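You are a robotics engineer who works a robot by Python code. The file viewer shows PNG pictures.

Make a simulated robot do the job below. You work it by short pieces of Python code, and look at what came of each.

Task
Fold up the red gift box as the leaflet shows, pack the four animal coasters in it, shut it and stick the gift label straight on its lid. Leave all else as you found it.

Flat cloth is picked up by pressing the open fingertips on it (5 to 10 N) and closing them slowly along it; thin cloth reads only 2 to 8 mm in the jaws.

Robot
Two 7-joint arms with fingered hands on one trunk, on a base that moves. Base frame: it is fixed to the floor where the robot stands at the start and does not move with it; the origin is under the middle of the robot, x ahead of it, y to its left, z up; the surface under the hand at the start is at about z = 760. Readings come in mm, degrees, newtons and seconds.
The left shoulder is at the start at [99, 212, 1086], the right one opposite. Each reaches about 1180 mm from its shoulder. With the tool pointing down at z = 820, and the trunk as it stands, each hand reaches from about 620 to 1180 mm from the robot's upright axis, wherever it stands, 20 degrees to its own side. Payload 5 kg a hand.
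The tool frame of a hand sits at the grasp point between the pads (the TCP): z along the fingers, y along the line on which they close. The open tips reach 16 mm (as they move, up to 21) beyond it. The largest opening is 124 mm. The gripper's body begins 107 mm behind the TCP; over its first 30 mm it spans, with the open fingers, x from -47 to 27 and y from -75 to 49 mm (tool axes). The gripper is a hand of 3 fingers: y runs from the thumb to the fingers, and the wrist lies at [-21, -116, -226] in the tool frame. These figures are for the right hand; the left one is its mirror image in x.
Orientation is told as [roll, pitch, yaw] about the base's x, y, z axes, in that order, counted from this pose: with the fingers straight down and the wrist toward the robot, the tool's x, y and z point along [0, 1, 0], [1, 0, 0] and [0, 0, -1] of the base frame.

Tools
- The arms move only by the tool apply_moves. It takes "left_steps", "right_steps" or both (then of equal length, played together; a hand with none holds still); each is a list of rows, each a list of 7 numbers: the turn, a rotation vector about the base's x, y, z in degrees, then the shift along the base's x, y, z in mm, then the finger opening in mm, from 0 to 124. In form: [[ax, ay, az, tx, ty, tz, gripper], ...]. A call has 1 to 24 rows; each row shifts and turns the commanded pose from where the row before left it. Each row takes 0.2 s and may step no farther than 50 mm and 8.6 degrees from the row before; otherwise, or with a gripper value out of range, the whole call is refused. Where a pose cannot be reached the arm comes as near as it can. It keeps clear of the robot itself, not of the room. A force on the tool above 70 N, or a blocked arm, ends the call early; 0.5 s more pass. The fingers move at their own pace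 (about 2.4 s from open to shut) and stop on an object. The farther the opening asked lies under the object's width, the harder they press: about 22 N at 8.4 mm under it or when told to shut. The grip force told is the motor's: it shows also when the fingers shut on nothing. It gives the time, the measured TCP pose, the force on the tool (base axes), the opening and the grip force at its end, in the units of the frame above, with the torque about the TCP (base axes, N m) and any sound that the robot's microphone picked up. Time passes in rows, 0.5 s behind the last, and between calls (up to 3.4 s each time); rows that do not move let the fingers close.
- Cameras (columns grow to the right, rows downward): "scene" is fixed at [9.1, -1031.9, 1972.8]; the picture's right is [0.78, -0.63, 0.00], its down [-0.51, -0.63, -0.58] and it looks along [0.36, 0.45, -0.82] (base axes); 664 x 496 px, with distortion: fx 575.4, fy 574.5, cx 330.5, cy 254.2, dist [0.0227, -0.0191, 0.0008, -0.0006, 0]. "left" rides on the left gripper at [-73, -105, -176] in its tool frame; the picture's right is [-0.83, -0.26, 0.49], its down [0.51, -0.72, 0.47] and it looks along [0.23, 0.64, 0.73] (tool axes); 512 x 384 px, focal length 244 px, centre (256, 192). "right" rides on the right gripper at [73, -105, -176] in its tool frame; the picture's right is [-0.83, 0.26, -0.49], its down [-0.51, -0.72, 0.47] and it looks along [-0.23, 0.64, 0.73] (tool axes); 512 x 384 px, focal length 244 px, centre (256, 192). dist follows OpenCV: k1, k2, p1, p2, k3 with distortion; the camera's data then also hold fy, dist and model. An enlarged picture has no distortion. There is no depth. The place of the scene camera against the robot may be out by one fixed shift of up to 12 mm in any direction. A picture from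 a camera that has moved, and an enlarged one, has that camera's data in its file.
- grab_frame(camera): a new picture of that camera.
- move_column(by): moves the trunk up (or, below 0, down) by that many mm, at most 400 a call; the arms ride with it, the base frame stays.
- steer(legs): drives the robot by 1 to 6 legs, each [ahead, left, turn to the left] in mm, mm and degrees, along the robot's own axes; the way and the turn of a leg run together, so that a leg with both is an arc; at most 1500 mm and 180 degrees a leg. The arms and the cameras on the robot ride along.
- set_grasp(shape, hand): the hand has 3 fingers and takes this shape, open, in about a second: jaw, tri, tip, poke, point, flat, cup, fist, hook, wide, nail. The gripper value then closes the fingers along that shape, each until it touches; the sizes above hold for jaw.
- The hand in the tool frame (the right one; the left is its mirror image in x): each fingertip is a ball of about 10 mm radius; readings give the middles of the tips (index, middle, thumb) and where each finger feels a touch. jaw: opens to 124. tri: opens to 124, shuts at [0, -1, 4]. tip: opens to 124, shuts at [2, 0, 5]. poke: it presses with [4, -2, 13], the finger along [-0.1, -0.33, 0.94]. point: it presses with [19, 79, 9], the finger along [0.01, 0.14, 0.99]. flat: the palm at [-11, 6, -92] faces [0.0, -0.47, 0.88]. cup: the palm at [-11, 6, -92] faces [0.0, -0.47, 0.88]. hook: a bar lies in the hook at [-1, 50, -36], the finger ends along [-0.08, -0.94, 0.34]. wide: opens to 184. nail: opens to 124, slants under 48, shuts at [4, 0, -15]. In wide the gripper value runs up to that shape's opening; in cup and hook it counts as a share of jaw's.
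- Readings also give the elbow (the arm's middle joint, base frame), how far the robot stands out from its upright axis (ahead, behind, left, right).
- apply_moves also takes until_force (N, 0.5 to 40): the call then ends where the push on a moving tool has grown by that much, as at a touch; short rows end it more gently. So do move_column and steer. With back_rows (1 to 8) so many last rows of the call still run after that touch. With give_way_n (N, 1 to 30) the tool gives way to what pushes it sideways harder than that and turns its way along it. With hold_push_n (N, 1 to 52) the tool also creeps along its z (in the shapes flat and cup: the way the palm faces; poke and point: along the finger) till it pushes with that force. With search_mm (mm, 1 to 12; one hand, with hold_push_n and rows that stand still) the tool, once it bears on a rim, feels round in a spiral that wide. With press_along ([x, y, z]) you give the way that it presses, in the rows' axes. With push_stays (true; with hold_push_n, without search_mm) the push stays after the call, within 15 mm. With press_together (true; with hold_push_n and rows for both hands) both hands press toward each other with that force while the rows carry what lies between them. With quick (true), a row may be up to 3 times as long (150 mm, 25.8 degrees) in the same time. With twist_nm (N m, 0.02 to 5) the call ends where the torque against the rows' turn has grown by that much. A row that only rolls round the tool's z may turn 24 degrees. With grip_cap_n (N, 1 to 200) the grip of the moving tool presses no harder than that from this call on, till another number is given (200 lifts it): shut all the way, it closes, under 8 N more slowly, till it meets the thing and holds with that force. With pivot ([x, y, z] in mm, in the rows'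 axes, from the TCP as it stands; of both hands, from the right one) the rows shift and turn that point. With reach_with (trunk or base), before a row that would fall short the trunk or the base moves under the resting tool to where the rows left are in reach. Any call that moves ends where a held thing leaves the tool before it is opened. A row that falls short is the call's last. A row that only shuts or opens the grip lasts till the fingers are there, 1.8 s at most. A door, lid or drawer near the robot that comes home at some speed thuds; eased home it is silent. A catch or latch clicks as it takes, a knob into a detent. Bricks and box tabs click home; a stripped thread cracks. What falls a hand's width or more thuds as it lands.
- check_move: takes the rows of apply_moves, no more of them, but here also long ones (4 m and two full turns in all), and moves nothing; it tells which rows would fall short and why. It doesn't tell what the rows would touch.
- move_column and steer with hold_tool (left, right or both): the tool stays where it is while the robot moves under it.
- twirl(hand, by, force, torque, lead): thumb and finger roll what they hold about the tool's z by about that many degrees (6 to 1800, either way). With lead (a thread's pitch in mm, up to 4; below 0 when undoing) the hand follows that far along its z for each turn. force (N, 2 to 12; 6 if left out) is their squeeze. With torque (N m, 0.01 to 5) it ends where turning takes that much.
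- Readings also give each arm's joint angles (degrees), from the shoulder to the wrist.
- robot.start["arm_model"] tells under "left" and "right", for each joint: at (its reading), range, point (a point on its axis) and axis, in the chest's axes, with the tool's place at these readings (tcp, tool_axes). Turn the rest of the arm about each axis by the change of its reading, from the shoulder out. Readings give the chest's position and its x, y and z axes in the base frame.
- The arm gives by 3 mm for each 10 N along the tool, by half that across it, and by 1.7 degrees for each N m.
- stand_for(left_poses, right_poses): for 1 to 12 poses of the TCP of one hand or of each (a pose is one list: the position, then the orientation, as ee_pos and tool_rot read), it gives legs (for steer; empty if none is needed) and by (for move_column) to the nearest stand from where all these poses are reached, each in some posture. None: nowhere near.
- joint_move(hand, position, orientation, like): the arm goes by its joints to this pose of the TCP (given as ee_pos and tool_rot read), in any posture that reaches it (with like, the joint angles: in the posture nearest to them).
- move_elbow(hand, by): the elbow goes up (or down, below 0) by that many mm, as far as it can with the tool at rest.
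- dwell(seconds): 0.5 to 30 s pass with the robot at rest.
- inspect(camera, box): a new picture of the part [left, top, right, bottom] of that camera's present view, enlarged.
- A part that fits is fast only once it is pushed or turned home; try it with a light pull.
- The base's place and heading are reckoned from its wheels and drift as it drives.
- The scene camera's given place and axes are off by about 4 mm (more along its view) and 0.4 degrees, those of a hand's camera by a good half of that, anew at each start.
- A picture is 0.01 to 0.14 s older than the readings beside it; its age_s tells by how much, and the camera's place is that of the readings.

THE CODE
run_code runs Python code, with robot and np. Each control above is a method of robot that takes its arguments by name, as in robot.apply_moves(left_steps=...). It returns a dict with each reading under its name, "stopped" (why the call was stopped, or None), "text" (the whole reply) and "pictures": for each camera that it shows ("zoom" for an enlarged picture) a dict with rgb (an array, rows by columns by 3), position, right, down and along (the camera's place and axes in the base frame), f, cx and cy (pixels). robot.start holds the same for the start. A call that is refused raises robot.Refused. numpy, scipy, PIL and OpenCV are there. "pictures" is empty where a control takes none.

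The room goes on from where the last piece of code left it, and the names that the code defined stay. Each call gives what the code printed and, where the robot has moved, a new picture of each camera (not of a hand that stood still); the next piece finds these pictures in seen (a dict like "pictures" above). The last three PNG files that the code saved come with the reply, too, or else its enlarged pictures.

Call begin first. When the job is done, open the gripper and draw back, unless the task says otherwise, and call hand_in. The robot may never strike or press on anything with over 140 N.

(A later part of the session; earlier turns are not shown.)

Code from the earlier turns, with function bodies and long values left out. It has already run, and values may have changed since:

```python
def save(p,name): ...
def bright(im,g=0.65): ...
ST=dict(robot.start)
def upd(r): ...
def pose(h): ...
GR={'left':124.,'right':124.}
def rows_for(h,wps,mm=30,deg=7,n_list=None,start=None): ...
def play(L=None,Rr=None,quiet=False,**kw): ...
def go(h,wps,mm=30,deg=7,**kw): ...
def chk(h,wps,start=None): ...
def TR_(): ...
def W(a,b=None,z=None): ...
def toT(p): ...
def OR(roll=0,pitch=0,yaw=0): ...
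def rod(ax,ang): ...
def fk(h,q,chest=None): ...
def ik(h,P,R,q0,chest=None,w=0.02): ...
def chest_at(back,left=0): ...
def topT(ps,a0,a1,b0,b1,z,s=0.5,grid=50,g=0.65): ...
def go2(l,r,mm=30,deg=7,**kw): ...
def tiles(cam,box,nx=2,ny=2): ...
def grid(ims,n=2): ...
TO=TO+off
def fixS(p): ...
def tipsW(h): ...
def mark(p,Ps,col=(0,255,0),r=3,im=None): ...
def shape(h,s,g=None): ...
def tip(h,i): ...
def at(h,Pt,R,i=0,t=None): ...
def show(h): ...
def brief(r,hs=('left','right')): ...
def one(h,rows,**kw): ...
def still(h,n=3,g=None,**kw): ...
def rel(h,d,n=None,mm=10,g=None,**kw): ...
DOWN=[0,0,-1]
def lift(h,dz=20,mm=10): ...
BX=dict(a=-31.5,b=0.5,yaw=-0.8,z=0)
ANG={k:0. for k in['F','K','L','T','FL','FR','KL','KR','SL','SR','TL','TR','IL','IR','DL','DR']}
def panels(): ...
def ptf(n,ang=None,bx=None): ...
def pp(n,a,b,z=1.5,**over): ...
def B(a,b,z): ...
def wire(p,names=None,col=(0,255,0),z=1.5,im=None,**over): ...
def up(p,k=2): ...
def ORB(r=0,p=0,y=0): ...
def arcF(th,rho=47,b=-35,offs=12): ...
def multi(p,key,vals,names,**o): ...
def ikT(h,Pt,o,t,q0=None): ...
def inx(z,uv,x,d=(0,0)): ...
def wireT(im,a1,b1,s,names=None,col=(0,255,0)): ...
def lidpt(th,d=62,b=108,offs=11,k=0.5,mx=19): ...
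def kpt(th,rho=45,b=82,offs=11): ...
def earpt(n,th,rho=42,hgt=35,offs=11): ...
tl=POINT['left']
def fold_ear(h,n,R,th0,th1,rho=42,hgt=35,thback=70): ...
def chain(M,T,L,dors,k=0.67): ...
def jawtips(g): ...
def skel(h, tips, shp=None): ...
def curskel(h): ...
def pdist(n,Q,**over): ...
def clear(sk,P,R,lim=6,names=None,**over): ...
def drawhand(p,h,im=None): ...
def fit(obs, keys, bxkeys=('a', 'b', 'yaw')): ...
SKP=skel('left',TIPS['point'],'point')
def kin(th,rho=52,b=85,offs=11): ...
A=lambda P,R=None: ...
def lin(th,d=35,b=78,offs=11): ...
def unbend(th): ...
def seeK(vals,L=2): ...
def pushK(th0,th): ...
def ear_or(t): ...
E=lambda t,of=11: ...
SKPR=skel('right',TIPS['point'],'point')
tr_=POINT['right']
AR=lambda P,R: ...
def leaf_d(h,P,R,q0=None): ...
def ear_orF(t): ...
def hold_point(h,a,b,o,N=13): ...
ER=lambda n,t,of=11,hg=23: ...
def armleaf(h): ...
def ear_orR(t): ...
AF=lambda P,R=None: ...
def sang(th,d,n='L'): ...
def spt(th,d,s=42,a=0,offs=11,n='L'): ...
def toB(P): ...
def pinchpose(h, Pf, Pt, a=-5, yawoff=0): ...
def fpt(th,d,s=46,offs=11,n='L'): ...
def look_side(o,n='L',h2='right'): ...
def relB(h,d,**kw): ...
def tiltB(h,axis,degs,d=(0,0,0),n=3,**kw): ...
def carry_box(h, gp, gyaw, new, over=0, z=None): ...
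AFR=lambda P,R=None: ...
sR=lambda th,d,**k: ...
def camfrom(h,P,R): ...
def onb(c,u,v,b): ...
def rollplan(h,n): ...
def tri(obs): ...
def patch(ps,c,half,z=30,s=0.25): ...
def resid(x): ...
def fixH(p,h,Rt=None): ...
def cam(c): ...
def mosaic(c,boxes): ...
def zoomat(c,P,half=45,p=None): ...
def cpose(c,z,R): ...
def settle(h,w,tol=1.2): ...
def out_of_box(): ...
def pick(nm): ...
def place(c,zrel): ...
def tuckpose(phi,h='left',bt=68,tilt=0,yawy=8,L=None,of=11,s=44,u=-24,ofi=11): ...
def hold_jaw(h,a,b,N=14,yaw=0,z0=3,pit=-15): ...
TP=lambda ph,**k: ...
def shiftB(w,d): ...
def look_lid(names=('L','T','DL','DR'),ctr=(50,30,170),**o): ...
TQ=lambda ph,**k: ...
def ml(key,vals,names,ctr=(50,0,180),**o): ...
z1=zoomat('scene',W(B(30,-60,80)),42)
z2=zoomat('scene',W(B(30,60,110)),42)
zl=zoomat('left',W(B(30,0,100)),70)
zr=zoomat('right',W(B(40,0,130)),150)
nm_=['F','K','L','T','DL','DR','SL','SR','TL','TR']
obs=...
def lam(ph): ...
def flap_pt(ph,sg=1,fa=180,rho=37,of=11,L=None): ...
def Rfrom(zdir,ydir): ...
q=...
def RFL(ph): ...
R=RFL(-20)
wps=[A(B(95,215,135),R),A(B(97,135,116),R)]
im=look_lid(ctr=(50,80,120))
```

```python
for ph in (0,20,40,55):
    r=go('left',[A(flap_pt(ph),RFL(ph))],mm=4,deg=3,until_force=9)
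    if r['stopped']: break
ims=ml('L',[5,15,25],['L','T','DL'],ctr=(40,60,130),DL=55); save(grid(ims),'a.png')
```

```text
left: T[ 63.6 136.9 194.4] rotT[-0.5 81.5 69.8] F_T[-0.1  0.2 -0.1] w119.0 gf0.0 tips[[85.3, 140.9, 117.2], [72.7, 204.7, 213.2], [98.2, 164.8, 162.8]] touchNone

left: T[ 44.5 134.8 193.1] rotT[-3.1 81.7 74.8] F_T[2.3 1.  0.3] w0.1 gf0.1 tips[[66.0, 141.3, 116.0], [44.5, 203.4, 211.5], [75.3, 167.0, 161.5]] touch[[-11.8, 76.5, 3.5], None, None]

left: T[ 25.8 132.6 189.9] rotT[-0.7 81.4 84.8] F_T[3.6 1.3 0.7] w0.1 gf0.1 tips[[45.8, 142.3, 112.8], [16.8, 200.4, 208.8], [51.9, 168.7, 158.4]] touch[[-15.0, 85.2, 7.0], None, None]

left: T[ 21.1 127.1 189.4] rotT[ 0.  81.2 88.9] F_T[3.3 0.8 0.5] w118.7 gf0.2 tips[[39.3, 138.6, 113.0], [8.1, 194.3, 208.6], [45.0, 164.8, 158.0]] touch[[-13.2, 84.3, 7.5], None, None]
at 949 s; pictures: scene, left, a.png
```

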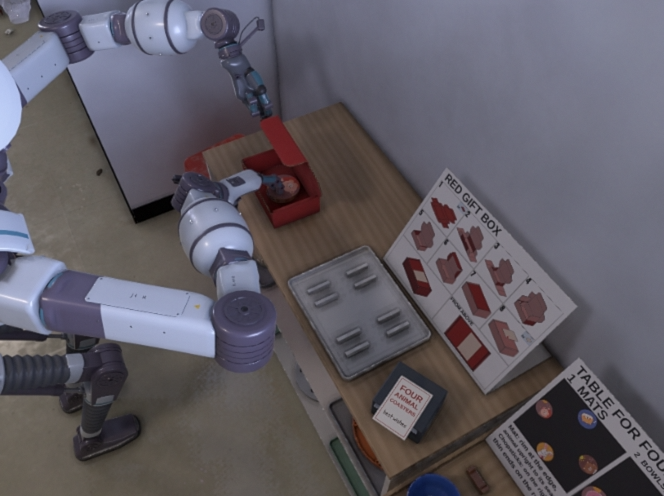

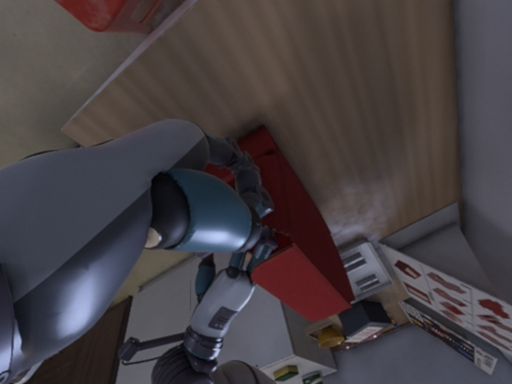

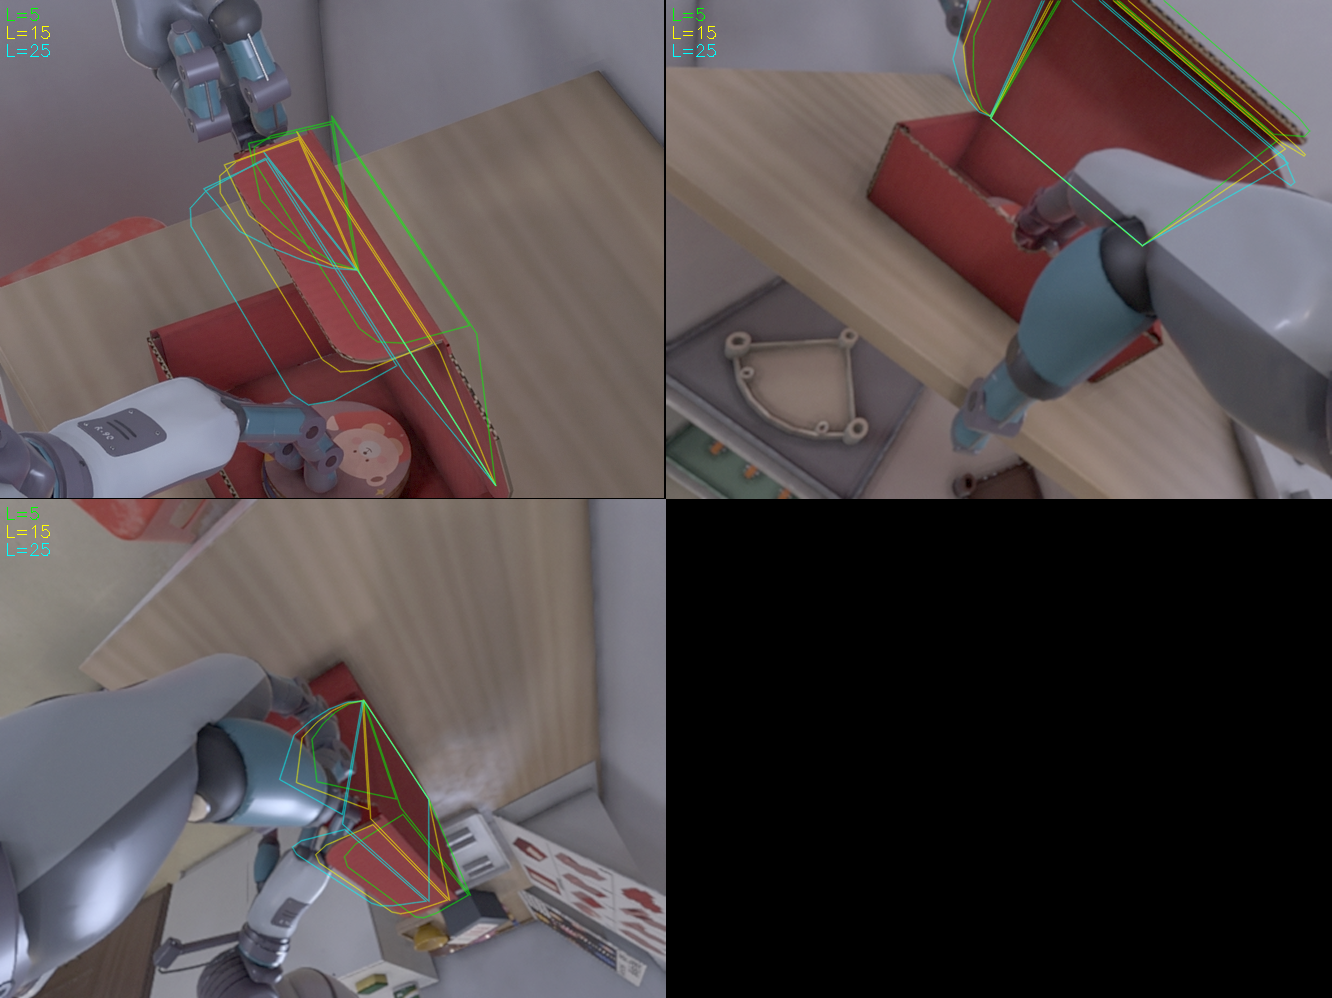

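```python
for ph in (70,85,100,112):
    r=go('left',[A(flap_pt(ph),RFL(ph))],mm=3,deg=3,until_force=9)
    if r['stopped']: break
ims=ml('L',[-8,-2,4],['L','T','DL'],ctr=(40,60,130),DL=108); save(grid(ims),'a.png')
```

```text
left: T[ 17.  117.9 192.6] rotT[ 1.  81.6 92.6] F_T[1.5 2.7 0.1] w0.2 gf0.1 tips[[36.0, 130.2, 115.8], [0.9, 184.4, 211.3], [39.0, 156.4, 160.8]] touch[[-15.3, 78.6, 6.9], None, None]

left: T[ 15.6 109.3 195.2] rotT[ 1.6 81.6 96.3] F_T[ 0.5  2.1 -0.8] w119.2 gf0.1 tips[[32.7, 122.5, 118.1], [-4.0, 174.9, 213.9], [35.4, 149.0, 163.4]] touch[[-15.9, 76.8, 6.8], None, None]

left: T[ 18.2  97.1 193.9] rotT[-0.7 81.4 97.3] F_T[0.3 2.1 0.1] w0.1 gf0.1 tips[[34.3, 111.2, 117.2], [-5.3, 161.4, 212.8], [35.8, 138.0, 162.4]] touch[[-18.3, 76.3, 7.8], None, None]

left: T[ 17.8  89.1 198.4] rotT[  1.2  81.2 100.9] F_T[-0.2  1.8 -0.8] w0.1 gf0.0 tips[[34.5, 104.3, 121.4], [-7.5, 152.6, 217.6], [34.0, 130.6, 166.9]] touch[[-20.5, 77.1, 8.9], None, None]
at 954 s; pictures: scene, left, a.png
```

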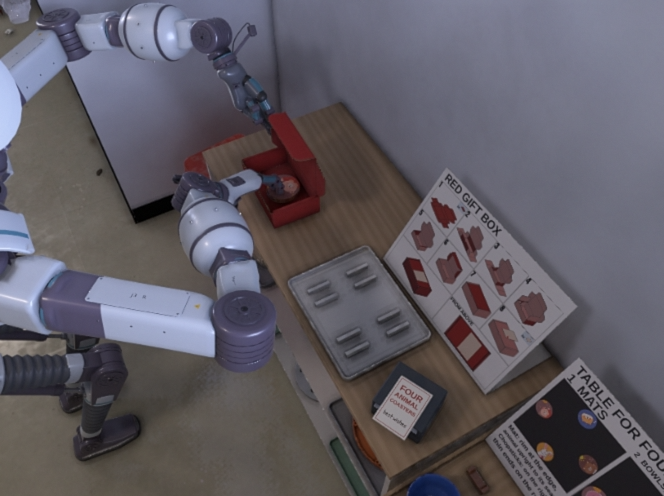

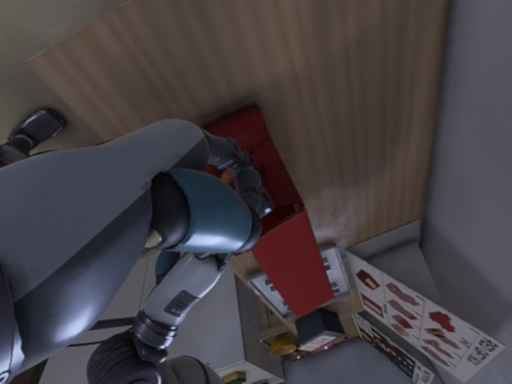

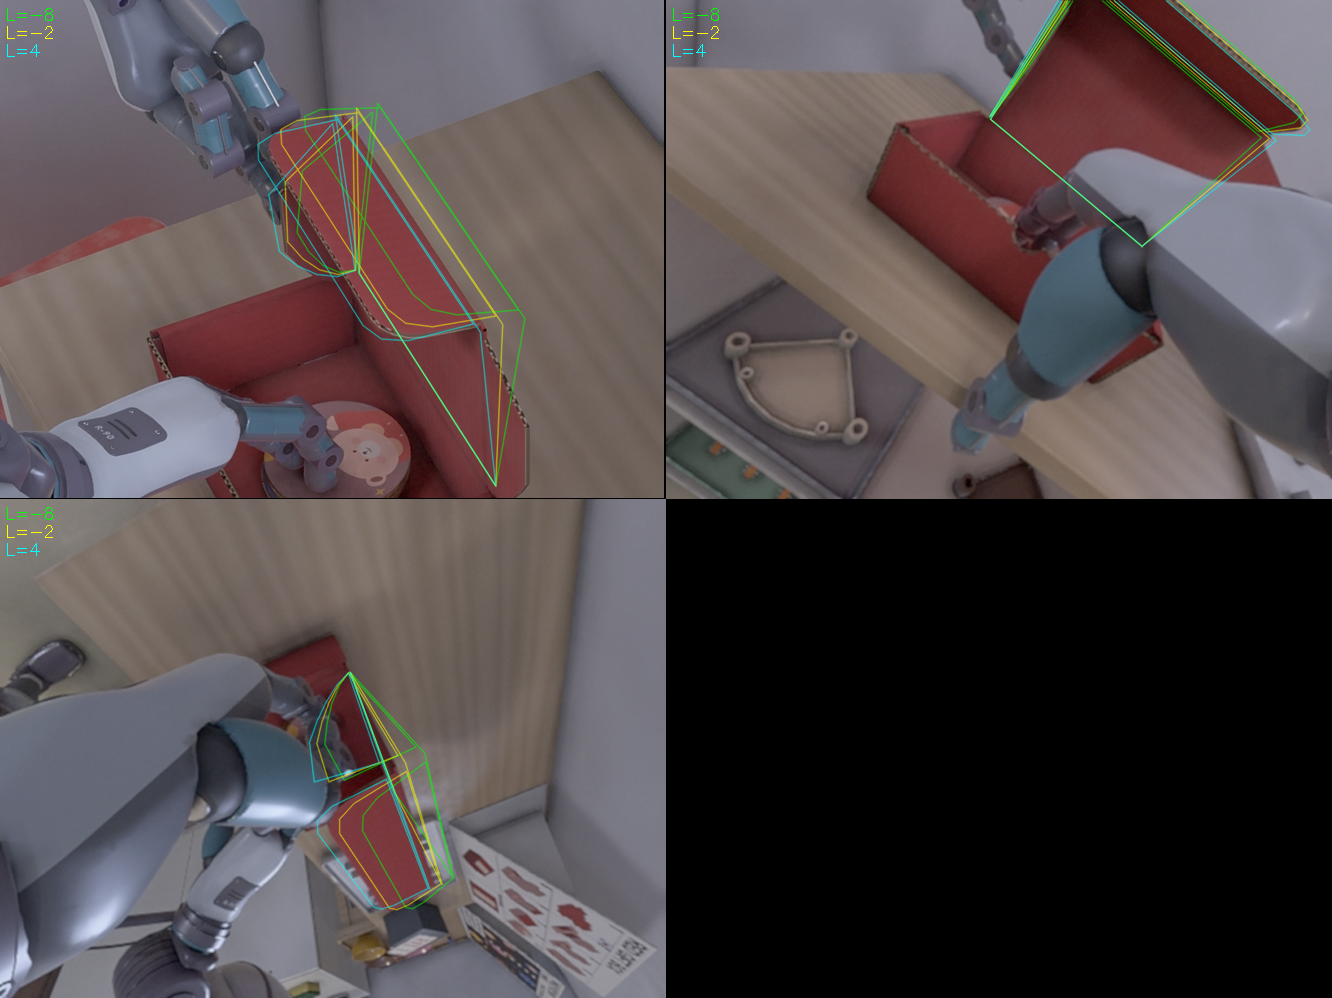

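```python
r=go('left',[A(flap_pt(85,L=2),RFL(85)),A(B(40,150,118),RFL(70))],mm=6,deg=3)
def seeD(n,vals,sg=1,**o):
    z1=zoomat('scene',W(B(45,sg*95,125)),36); zl=zoomat('left',W(B(45,sg*95,125)),90); zr=zoomat('right',W(B(45,sg*95,125)),90)
    return [multi(z,n,vals,[n,'L'],**o) for z in (z1,zl,zr)]+[bright(z1['rgb'])],(z1,zl,zr)
ims,zz=seeD('DL',[65,75,85],L=0); save(grid(ims),'a.png')
```

```text
left: T[ 28.6 144.2 196.1] rotT[-0.9 81.7 91.2] F_T[ 0.7 -0.6  0.9] w0.1 gf0.1 tips[[47.6, 156.4, 119.1], [11.8, 210.7, 214.6], [50.4, 182.9, 164.4]] touchNone
at 957 s; pictures: scene, left, a.png
```

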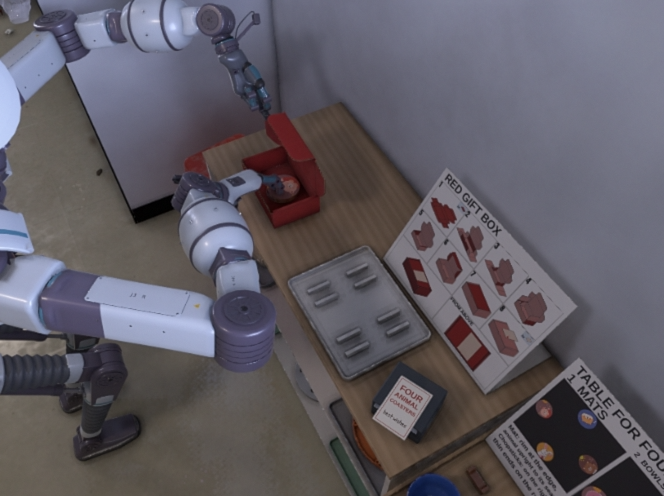

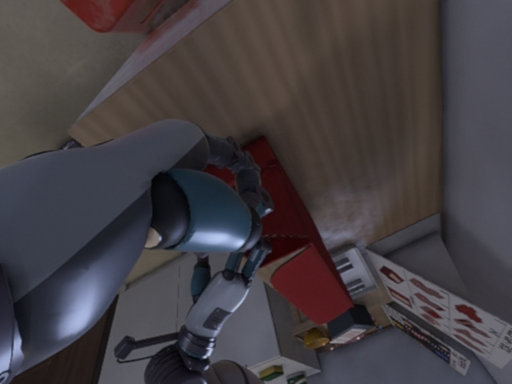

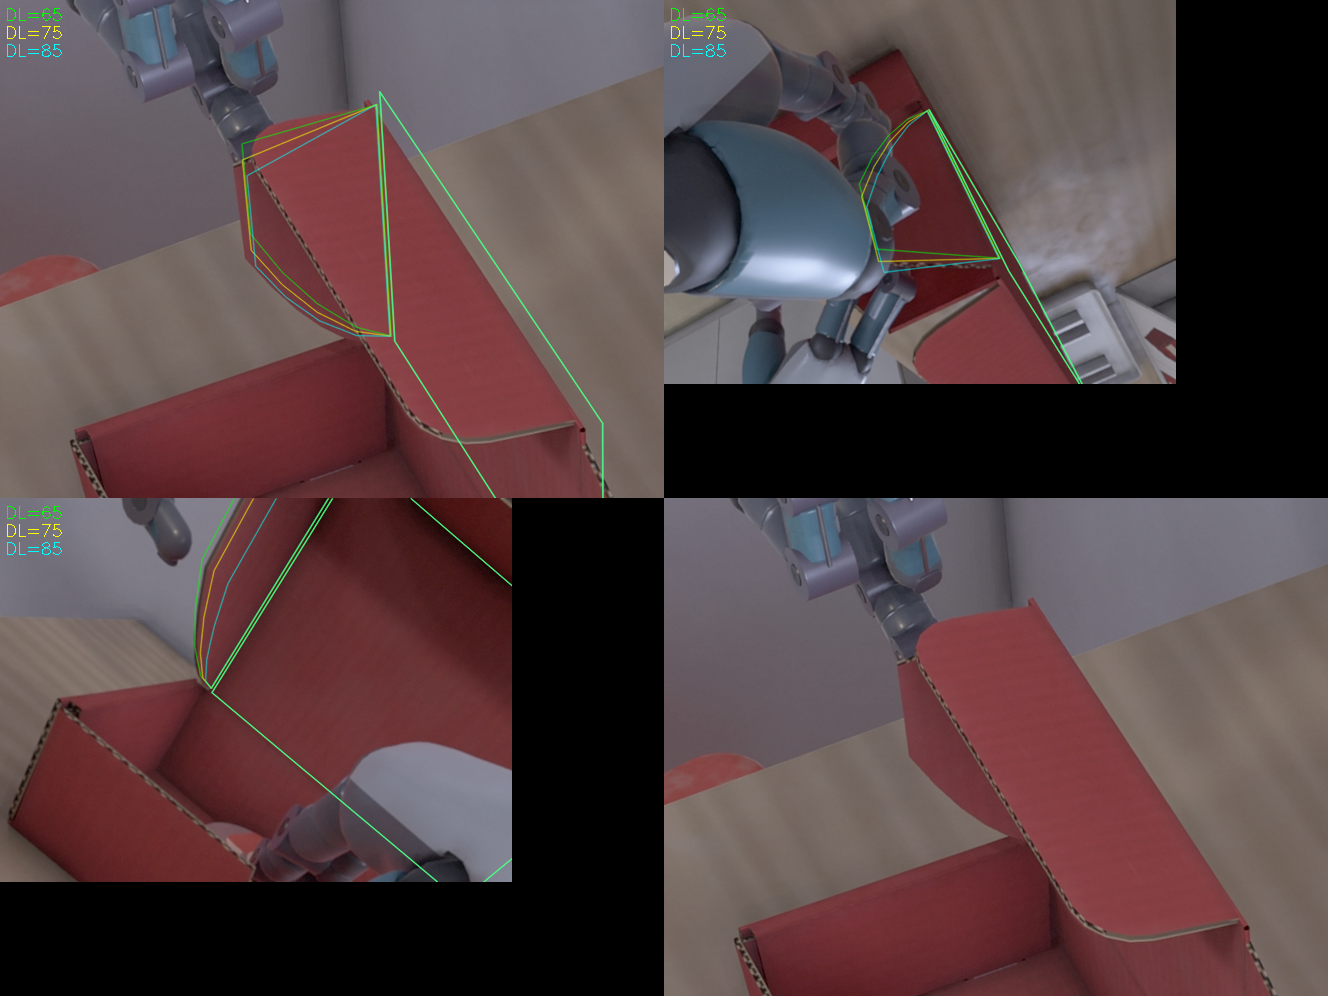

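```python
ANG['L']=3
for ph in (75,100,115,125):
    r=go('left',[A(flap_pt(ph,L=np.interp(ph,[75,125],[2,-4])),RFL(ph))],mm=4,deg=3,until_force=9,quiet=ph<120)
    if r['stopped']: break
ims1,_=seeD('DL',[110,120,130],L=0)
r=go('left',[A(flap_pt(90,L=2),RFL(90)),A(B(40,150,118),RFL(70))],mm=6,deg=3)
ims,zz=seeD('DL',[75,85,95],L=2); save(grid(ims[:3]+ims1[:1]),'a.png')
```

```text
left: T[ 20.9  80.3 197.9] rotT[-3.3 81.6 99.6] F_T[-1.3  2.9 -0.2] w119.2 gf0.1 tips[[38.8, 94.1, 122.3], [-8.1, 142.4, 216.4], [35.2, 122.5, 166.4]] touch[[-25.0, 79.9, 8.6], None, None]

left: T[ 24.  143.9 192. ] rotT[ 0.8 81.5 92.7] F_T[0.3 0.4 0.8] w119.2 gf0.0 tips[[41.3, 155.6, 116.3], [7.5, 210.4, 210.8], [45.7, 182.7, 160.3]] touchNone
at 965 s; pictures: scene, left, a.png
```

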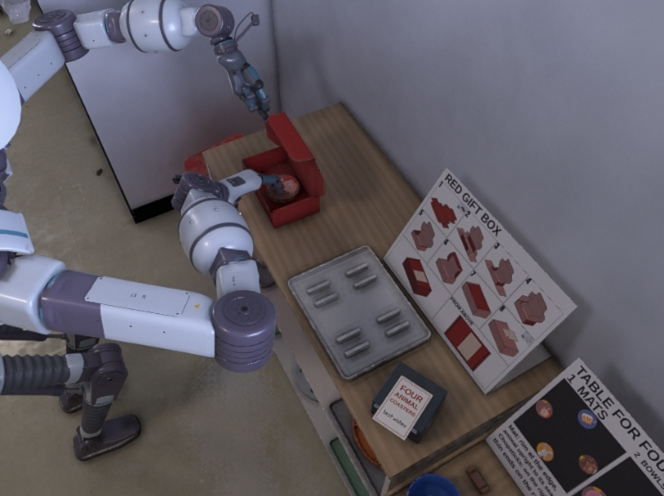

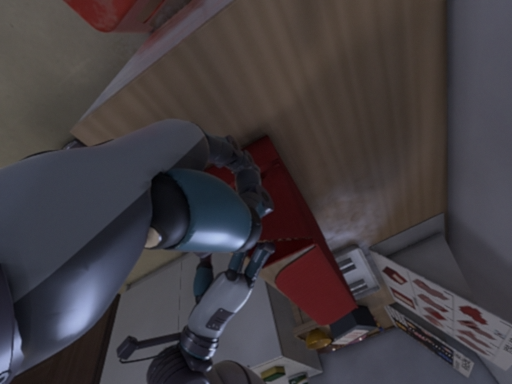

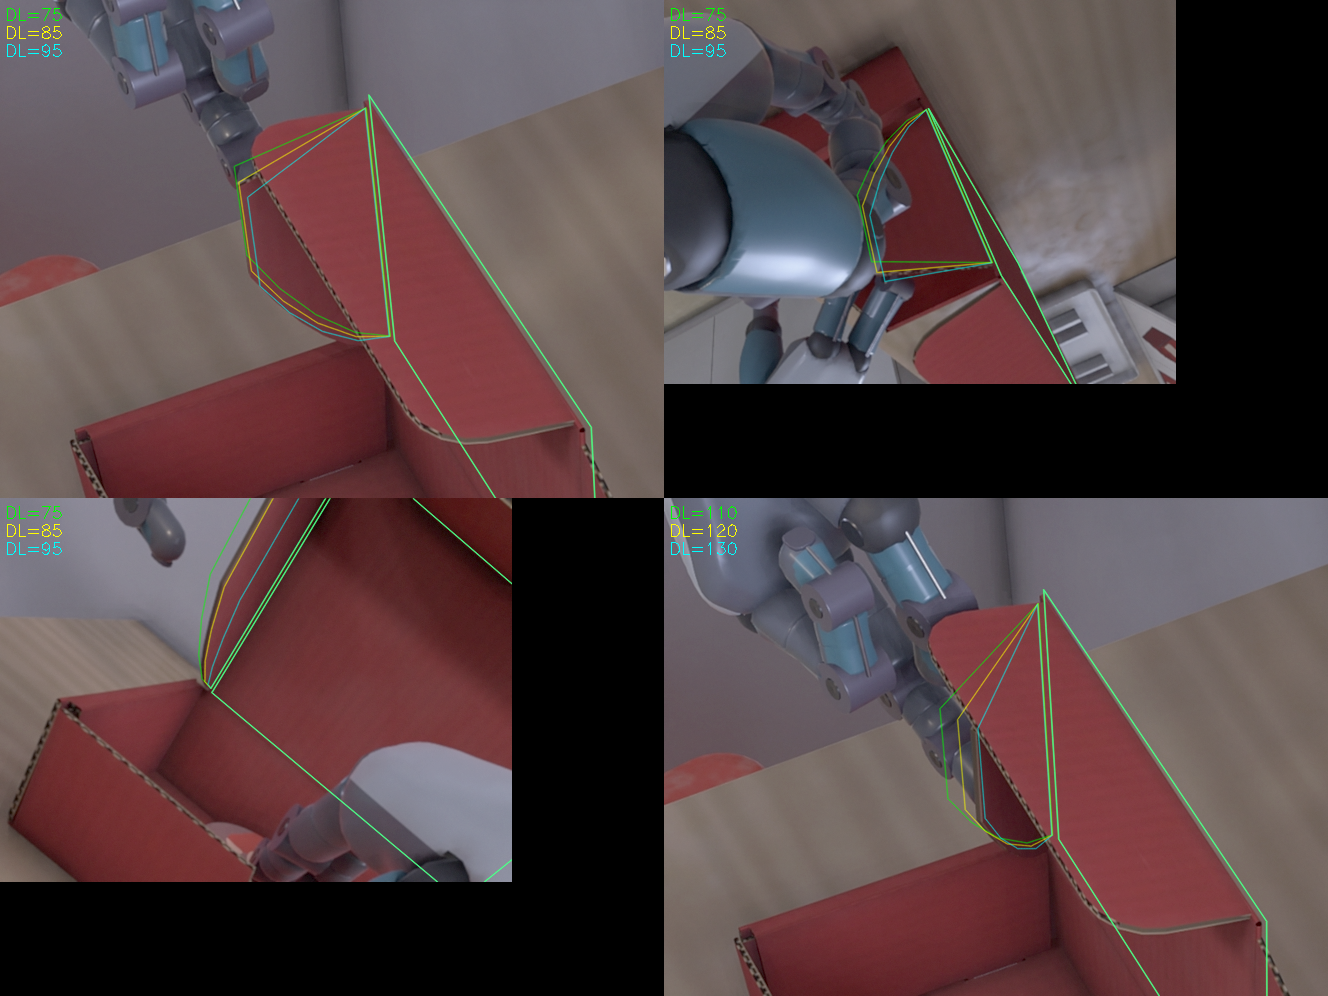

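```python
ANG['DL']=85; ANG['L']=2.5
r=rel('left',[-20,70,20],mm=15)
def jpath(h,P,R,qg,n=16,sk=None):
    q0=np.array(ST[h+'_joint angles']); q1,e,mg=ik(h,P,R,np.array(qg,float)); print('target',q1.round(0),round(e),round(mg))
    out=[]
    for f in np.linspace(0,1,n+1)[1:]:
        q=q0+(q1-q0)*f; p,Rt,pts=fk(h,q); out.append((p,Rt))
        S=(p+(sk or curskel(h))[1]@Rt.T-TO)@TR_()
        print(round(f,2),toT(p).round(0),'hand bbox',S.min(0).round(0),S.max(0).round(0),'el',toT(pts[3]).round(0),clear(sk or curskel(h),p,Rt,25))
    return out
print(ST['left_joint angles'])
JP=jpath('left',W(-60,235,200),OR(0,-20,-50),[117,60,-70,105,104,-68,-23],n=10)
```

```text
left: T[  3.8 214.1 214.3] rotT[ 0.8 81.5 92.8] F_T[ 0.4  0.7 -0.4] w119.2 gf0.0 tips[[21.0, 225.9, 138.6], [-12.8, 280.6, 233.1], [25.5, 252.9, 182.6]] touchNone

[113.0, 59.1, -68.5, 94.1, 120.8, -75.2, 123.2]
target [ 96.  68. -49. 118.  93. -50.  -7.] 0 26
0.1 [ -6. 209. 216.] hand bbox [-36. 219. 146.] [ 53. 416. 369.] el [-417.  627.  277.] {}
0.2 [-18. 207. 216.] hand bbox [-49. 212. 156.] [ 34. 414. 386.] el [-425.  631.  273.] {}
0.3 [-30. 206. 215.] hand bbox [-62. 204. 168.] [ 37. 411. 398.] el [-433.  636.  268.] {}
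0.4 [-41. 206. 212.] hand bbox [-76. 197. 179.] [ 35. 408. 405.] el [-441.  640.  265.] {}
0.5 [-50. 208. 208.] hand bbox [-90. 190. 191.] [ 29. 406. 406.] el [-449.  644.  261.] {}
0.6 [-57. 212. 204.] hand bbox [-111.  184.  201.] [ 20. 403. 401.] el [-458.  648.  258.] {}
0.7 [-62. 217. 200.] hand bbox [-146.  178.  209.] [  8. 400. 390.] el [-466.  652.  256.] {}
0.8 [-63. 223. 197.] hand bbox [-177.  174.  216.] [ -5. 397. 374.] el [-475.  655.  254.] {}
0.9 [-63. 229. 197.] hand bbox [-203.  171.  222.] [-16. 394. 371.] el [-483.  659.  252.] {}
1.0 [-60. 235. 200.] hand bbox [-222.  168.  226.] [-27. 391. 373.] el [-492.  662.  251.] {}
at 967 s; pictures: scene, left
```

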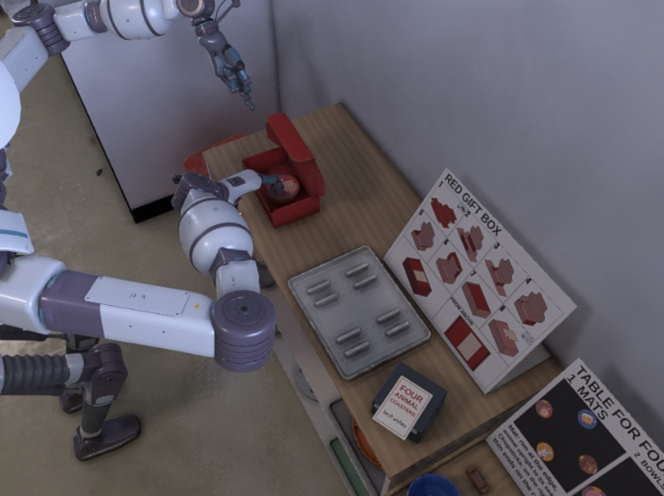

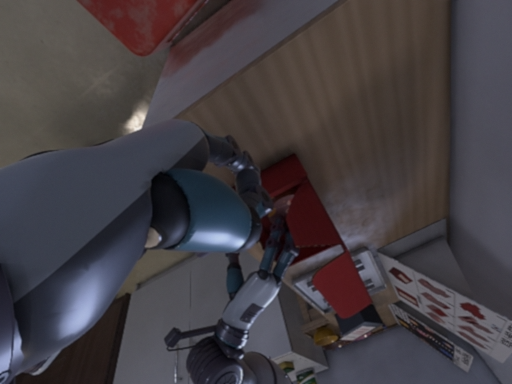

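```python
print(chk('left',JP)[:200])
r=go('left',JP,mm=20,deg=7); print(ST['left_joint angles'])
shape('left','jaw')
# right out
P,R=pose('right'); sk=curskel('right')
for d in ([0,0,25],[0,0,60],[-30,-10,75],[-60,-80,100]):
    print(d,clear(sk,P+TR_()@np.array(d,float),R,15))
r=rel('right',[0,0,10],mm=3,quiet=True); r=rel('right',[0,0,50],mm=10,quiet=True)
r=rel('right',[-30,-10,15],mm=12)
```

```text
every row is in reach
left fingertips at the last pose, as now bent (base frame): [[564.0, 49.0, 985.0], [539.0, 156.0, 1021.0], [535.0, 89.0, 1003.0]]
left: T[-58.2 236.9 198.8] rotT[  0.3 -19.9 -49.6] F_T[-0.4 -0.1 -0.2] w119.2 gf0.1 tips[[-25.0, 170.5, 224.6], [-68.1, 270.1, 260.8], [-60.6, 203.9, 242.2]] touchNone

[102.0, 69.5, -56.2, 117.5, 93.2, -47.0, -6.5]
left jaw [[-9.8, 72.2, 3.3], [15.4, 67.8, 5.1], [-1.9, -64.6, 3.7]]
[0, 0, 25] {}
[0, 0, 60] {}
[-30, -10, 75] {}
[-60, -80, 100] {}
right: T[-116.4  -18.5   80.4] rotT[  0.2 -12.1  12.2] F_T[ 0.5  0.3 -0.2] w121.2 gf0.0 tips[[-49.5, 4.7, 91.4], [-44.1, -19.3, 91.2], [-184.8, -33.5, 63.7]] touchNone
at 978 s; pictures: scene, right, left
```

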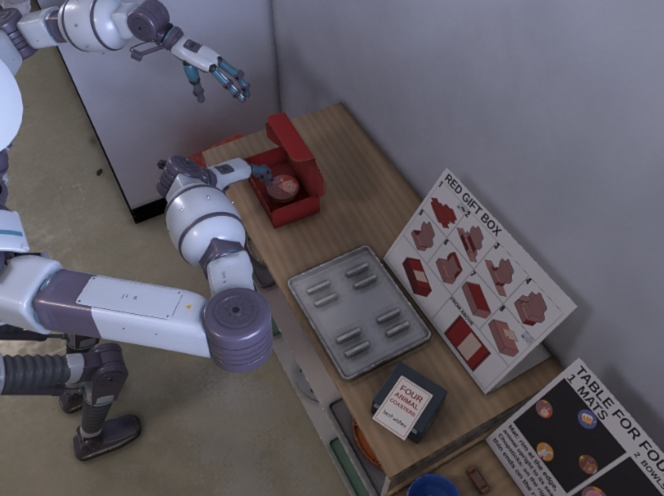

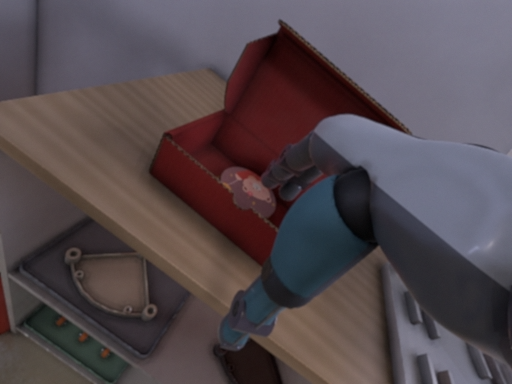

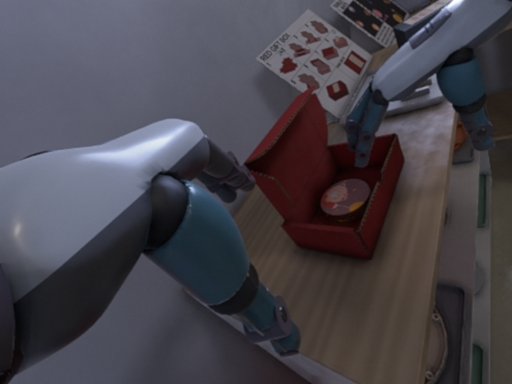

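```python
wps=[(W(-130,-100,150),OR(0,-15,25)),(W(-60,-225,200),OR(0,-20,50))]
print(chk('right',wps)[:200])
r=go('right',wps,mm=20,deg=6); print(ST['right_joint angles'],armleaf('right'))
shape('right','point'); GR['right']=0; r=still('right',4,quiet=True); print(ST['right_fingertips'])
def RFR(ph):
    yw=np.radians(np.interp(ph,[-20,0,40,125],[-18,-18,-2,15]))
    return Rfrom([np.sin(yw),np.cos(yw),-0.15],[0,0,-1])
R=RFR(20); JP=jpath('right',at('right',B(45,-215,140),R,t=tr_),R,[113,59,-68,94,120,-75,123],n=10)
q=ik('right',*JP[-1],np.array([113,59,-68,94,120,-75,123.]))[0]
for ph in (-20,0,20,40,60,80,100,125):
    R=RFR(ph); P=at('right',flap_pt(ph,-1),R,t=tr_); q,e,mg=ik('right',P,R,q); _,_,pts=fk('right',q)
    print(ph,'err',round(e),'mg',round(mg),q.round(0),leaf_d('right',P,R,q),clear(SKPR,P,R,6,DR=ph,L=lam(ph)))
```

```text
every row is in reach
right fingertips at the last pose, as now bent (base frame): [[506.0, -280.0, 980.0], [522.0, -299.0, 979.0], [408.0, -373.0, 933.0]]
right: T[ -62.3 -224.5  198.9] rotT[  0.1 -20.4  49.7] F_T[-0.1 -0.8 -1.4] w121.2 gf0.0 tips[[-24.8, -167.1, 219.9], [-5.9, -182.8, 219.8], [-105.4, -275.5, 172.2]] touchNone

[134.5, 76.1, -95.4, 117.8, 104.3, -35.1, -13.1] (386, array([-167., -380.,  370.]), array([-518., -651.,  355.]))
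right point [[19.0, 80.1, -1.0], [-13.8, -9.5, -61.8], [23.7, 41.1, -31.7]]
[[18.9, 77.9, 0.3], [-13.1, -8.2, -69.9], [23.2, 36.4, -31.7]]
target [111.  56. -64.  86. 122. -86. 113.] 0 29
0.1 [ -59. -220.  198.] hand bbox [-201. -381.  223.] [ -13. -160.  376.] el [-501. -645.  352.] {}
0.2 [ -54. -216.  201.] hand bbox [-170. -382.  219.] [   4. -164.  380.] el [-485. -639.  348.] {}
0.3 [ -48. -211.  205.] hand bbox [-135. -384.  214.] [  20. -169.  399.] el [-470. -632.  343.] {}
0.4 [ -41. -206.  211.] hand bbox [ -96. -385.  207.] [  35. -175.  414.] el [-454. -625.  337.] {}
0.5 [ -32. -202.  216.] hand bbox [ -66. -387.  199.] [  46. -180.  422.] el [-440. -617.  329.] {}
0.6 [ -22. -198.  221.] hand bbox [ -47. -389.  188.] [  54. -186.  422.] el [-426. -609.  320.] {}
0.7 [ -12. -196.  224.] hand bbox [ -29. -392.  177.] [  58. -191.  416.] el [-413. -600.  310.] {}
0.8 [  -2. -195.  224.] hand bbox [ -11. -396.  164.] [  57. -196.  401.] el [-400. -591.  299.] {}
0.9 [   7. -195.  222.] hand bbox [   5. -400.  152.] [  86. -201.  380.] el [-389. -582.  287.] {}
1.0 [  15. -198.  217.] hand bbox [   7. -405.  140.] [ 109. -206.  366.] el [-378. -572.  274.] {}
-20 err 0 mg 26 [113.  43. -68.  73. 120. -89. 106.] (0, 26, 136, array([ 102., -320.,  341.]), array([-300., -493.,  269.])) {'idx2-DR': -4, 'idx3-DR': -4, 'thb3-DR': 3}
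0 err 0 mg 26 [113.  45. -68.  76. 121. -89. 107.] (0, 26, 147, array([  90., -326.,  341.]), array([-309., -505.,  268.])) {'idx3-DR': 0, 'idx2-DR': 2}
20 err 0 mg 33 [109.  49. -64.  86. 118. -82. 117.] (0, 33, 190, array([  41., -327.,  342.]), array([-341., -535.,  256.])) {'idx3-DR': 0}
40 err 0 mg 41 [107.  54. -63.  95. 114. -74. 127.] (0, 41, 229, array([  -7., -320.,  337.]), array([-369., -559.,  250.])) {'idx3-DR': 0}
60 err 0 mg 39 [107.  55. -64.  99. 112. -70. 133.] (0, 39, 247, array([ -26., -309.,  338.]), array([-377., -566.,  252.])) {'idx3-DR': 0}
80 err 0 mg 33 [108.  55. -65. 102. 110. -67. 139.] (0, 33, 262, array([ -42., -294.,  342.]), array([-379., -569.,  258.])) {'idx3-DR': 0}
100 err 0 mg 26 [109.  56. -67. 104. 107. -63. 146.] (0, 26, 276, array([ -55., -276.,  344.]), array([-377., -569.,  264.])) {'idx3-DR': 0}
125 err 0 mg 18 [111.  54. -69. 106. 102. -60. 154.] (0, 18, 288, array([ -64., -252.,  347.]), array([-369., -563.,  268.])) {'idx3-DR': 0}
at 984 s; pictures: scene, right
```

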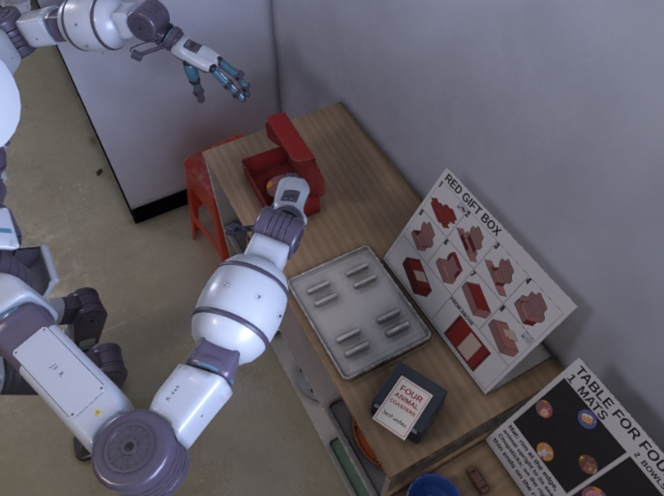

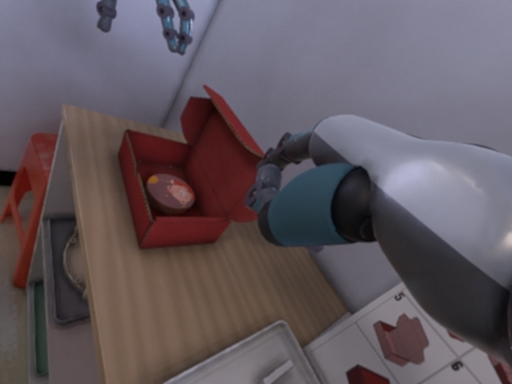

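```python
r=go('right',JP,mm=20,deg=7); print(ST['right_joint angles'])
R=ORB(0,-12,-12); t=(tip('left',0)+tip('left',1))/2; sk=curskel('left')
wps=[(at('left',B(-70,110,140),ORB(0,-15,-25),t=t),ORB(0,-15,-25)),(at('left',B(-45,6,95),R,t=t),R),(at('left',B(-18,3,88),R,t=t),R),(at('left',B(-18,3,61),R,t=t),R),(at('left',B(-18,3,32),R,t=t),R)]
for w in wps: print(clear(sk,*w,15))
c=chk('left',wps); print(c[:300])
if c.startswith('every'):
    r=go('left',wps[:3],mm=18,until_force=None) if False else go('left',wps[:3],mm=18,quiet=True)
    r=hold_jaw('left',-18,3,N=20,yaw=-12,z0=24,pit=-12)
im=look_lid(ctr=(50,-40,120)); save(im,'a.png')
```

```text
right: T[  15.6 -196.8  218.2] rotT[ -0.7  81.8 -82.9] F_T[ 0.1 -0.3  0.2] w0.0 gf0.0 tips[[35.6, -204.9, 141.0], [11.8, -265.9, 236.3], [43.5, -229.9, 186.7]] touchNone

[137.9, 57.0, -106.3, 85.1, 141.4, -72.8, 100.6]
{}
{}
{}
{}
{'idx2-F': 15, 'idx1-F': 15}
every row is in reach
left fingertips at the last pose, as now bent (base frame): [[536.0, -114.0, 793.0], [548.0, -92.0, 793.0], [413.0, -47.0, 765.0]]
left: T[-88.1  27.3  21.5] rotT[  0.2 -12.2 -14.2] F_T[-0.8 -0.2  2. ] w124.1 gf0.1 tips[[-22.7, 1.9, 32.8], [-15.4, 24.3, 31.7], [-156.0, 44.5, 3.9]] touch[None, [11.6, 75.8, 16.4], None]
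stopped in row 7 (left hand): the force on the tool changed by as much as was asked; the commanded pose now lies on the row's line, as far along as the tool got
left: T[-89.2  25.9  16.1] rotT[  0.4 -15.  -14.3] F_T[-2.1  0.1 18.5] w121.6 gf0.0 tips[[-24.5, 0.5, 30.8], [-14.9, 24.0, 30.9], [-156.2, 43.0, -4.9]] touch[None, [11.8, 77.8, 15.0], None]
at 1001 s; pictures: scene, right, left, a.png
```

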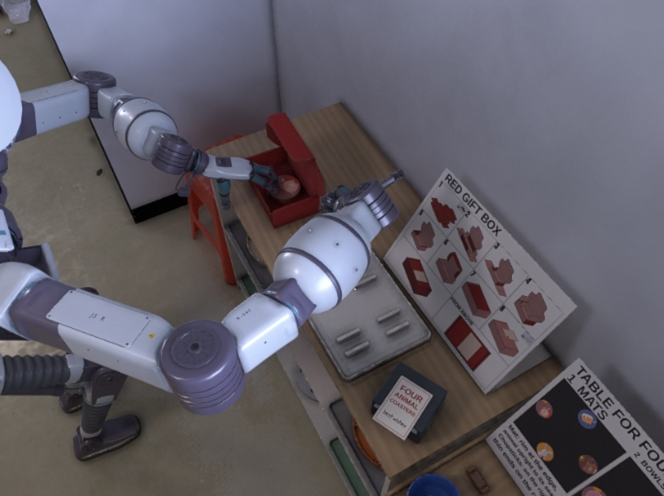

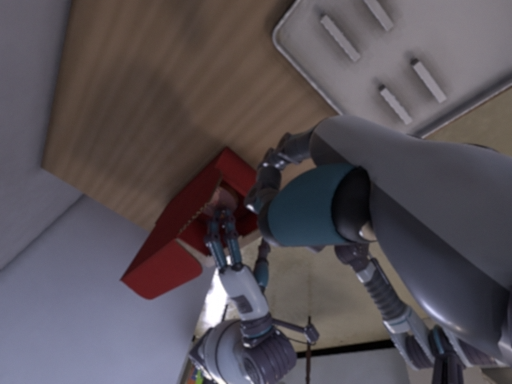

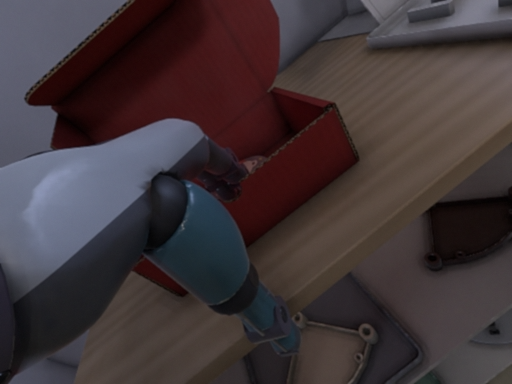

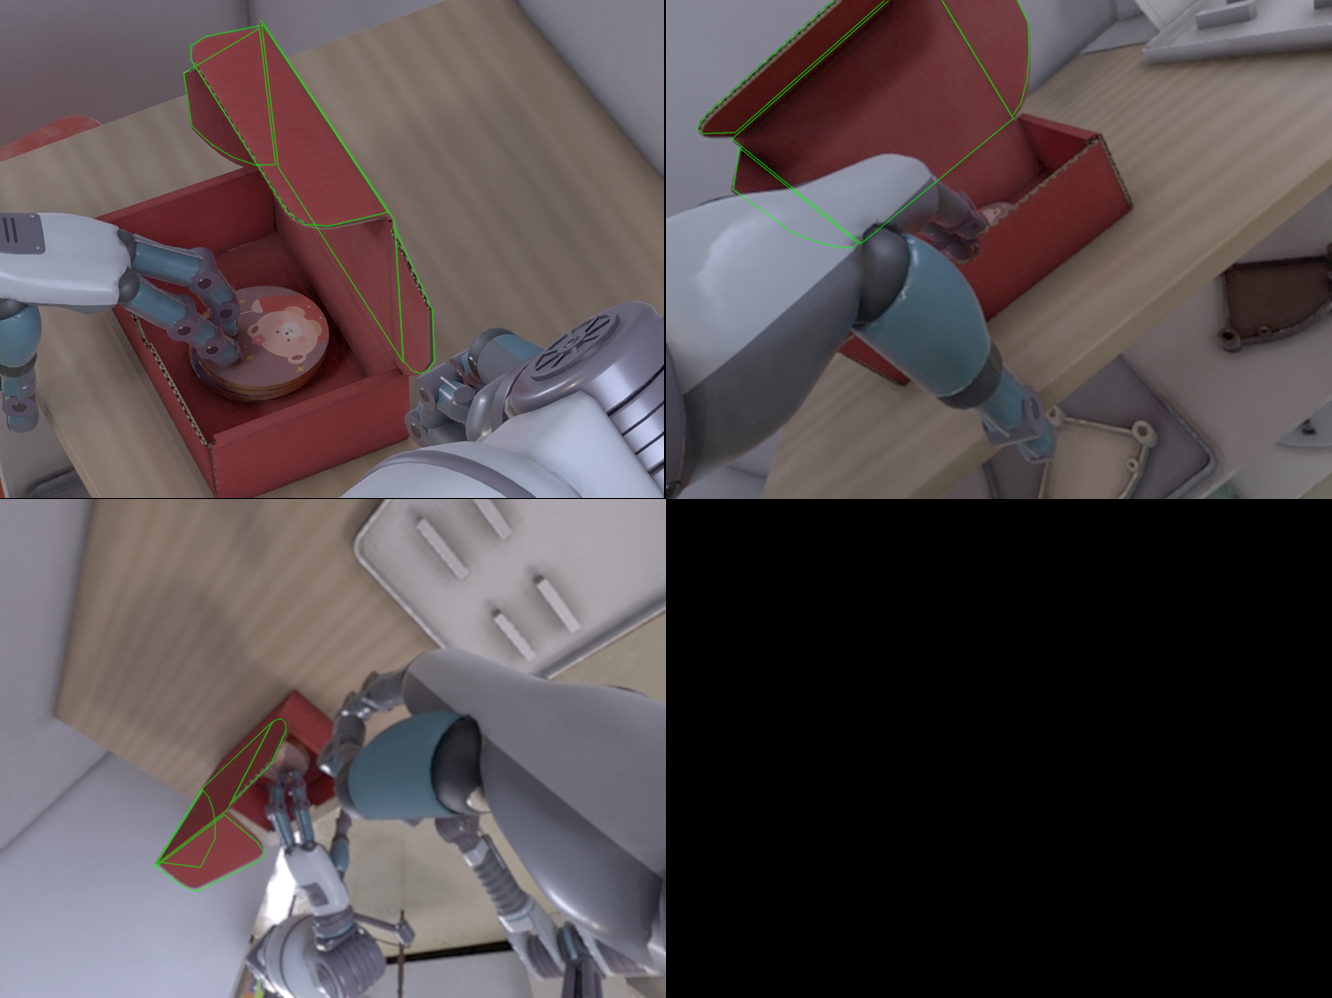

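```python
def lam(ph): return np.interp(ph,[0,40,80,125],[2.5,17,4,-4])
R=RFR(-20)
wps=[AR(B(90,-205,130),R),AR(B(92,-135,116),R)]
print(chk('right',wps)[:100])
r=go('right',wps[:1],mm=12,quiet=True); r=go('right',wps[1:],mm=8,until_force=3)
if not r['stopped']:
  for ph in (0,20,40,55,70,85,100):
    r=go('right',[AR(flap_pt(ph,-1),RFR(ph))],mm=4,deg=3,until_force=9,quiet=ph not in (20,55,100))
    if r['stopped']: break
ims,zz=seeD('DR',[90,100,110],sg=-1,L=2); save(grid(ims),'a.png')
```

```text
every row is in reach
right fingertips at the last pose, as now bent (base frame): [[622.0, -262.0, 
right: T[  62.4 -123.   190.5] rotT[  0.4  81.4 -73.8] F_T[0.2 0.6 0. ] w0.0 gf0.0 tips[[83.8, -128.8, 113.5], [68.3, -191.9, 209.0], [94.8, -152.1, 159.3]] touchNone

right: T[  31.3 -120.6  194.4] rotT[  1.   81.2 -81. ] F_T[0.9 0.4 0.3] w0.0 gf0.1 tips[[51.8, -129.5, 117.4], [27.7, -189.6, 213.2], [59.5, -153.9, 163.3]] touch[[11.3, 78.6, 2.7], None, None]

right: T[   8.9 -107.7  187.4] rotT[ -3.3  81.3 -96.6] F_T[ 2.  -2.2  0.4] w118.9 gf0.0 tips[[26.1, -121.2, 109.1], [-7.9, -174.7, 206.2], [29.7, -145.8, 156.0]] touch[[12.7, 85.6, 7.9], None, None]

right: T[  8.  -80.6 194. ] rotT[  -3.1   81.8 -105.3] F_T[-1.  -2.2  0.9] w0.0 gf0.1 tips[[23.6, -94.9, 116.4], [-19.1, -144.3, 212.2], [22.7, -121.2, 162.3]] touch[[18.0, 77.1, 8.3], None, None]
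at 1016 s; pictures: scene, right, a.png
```

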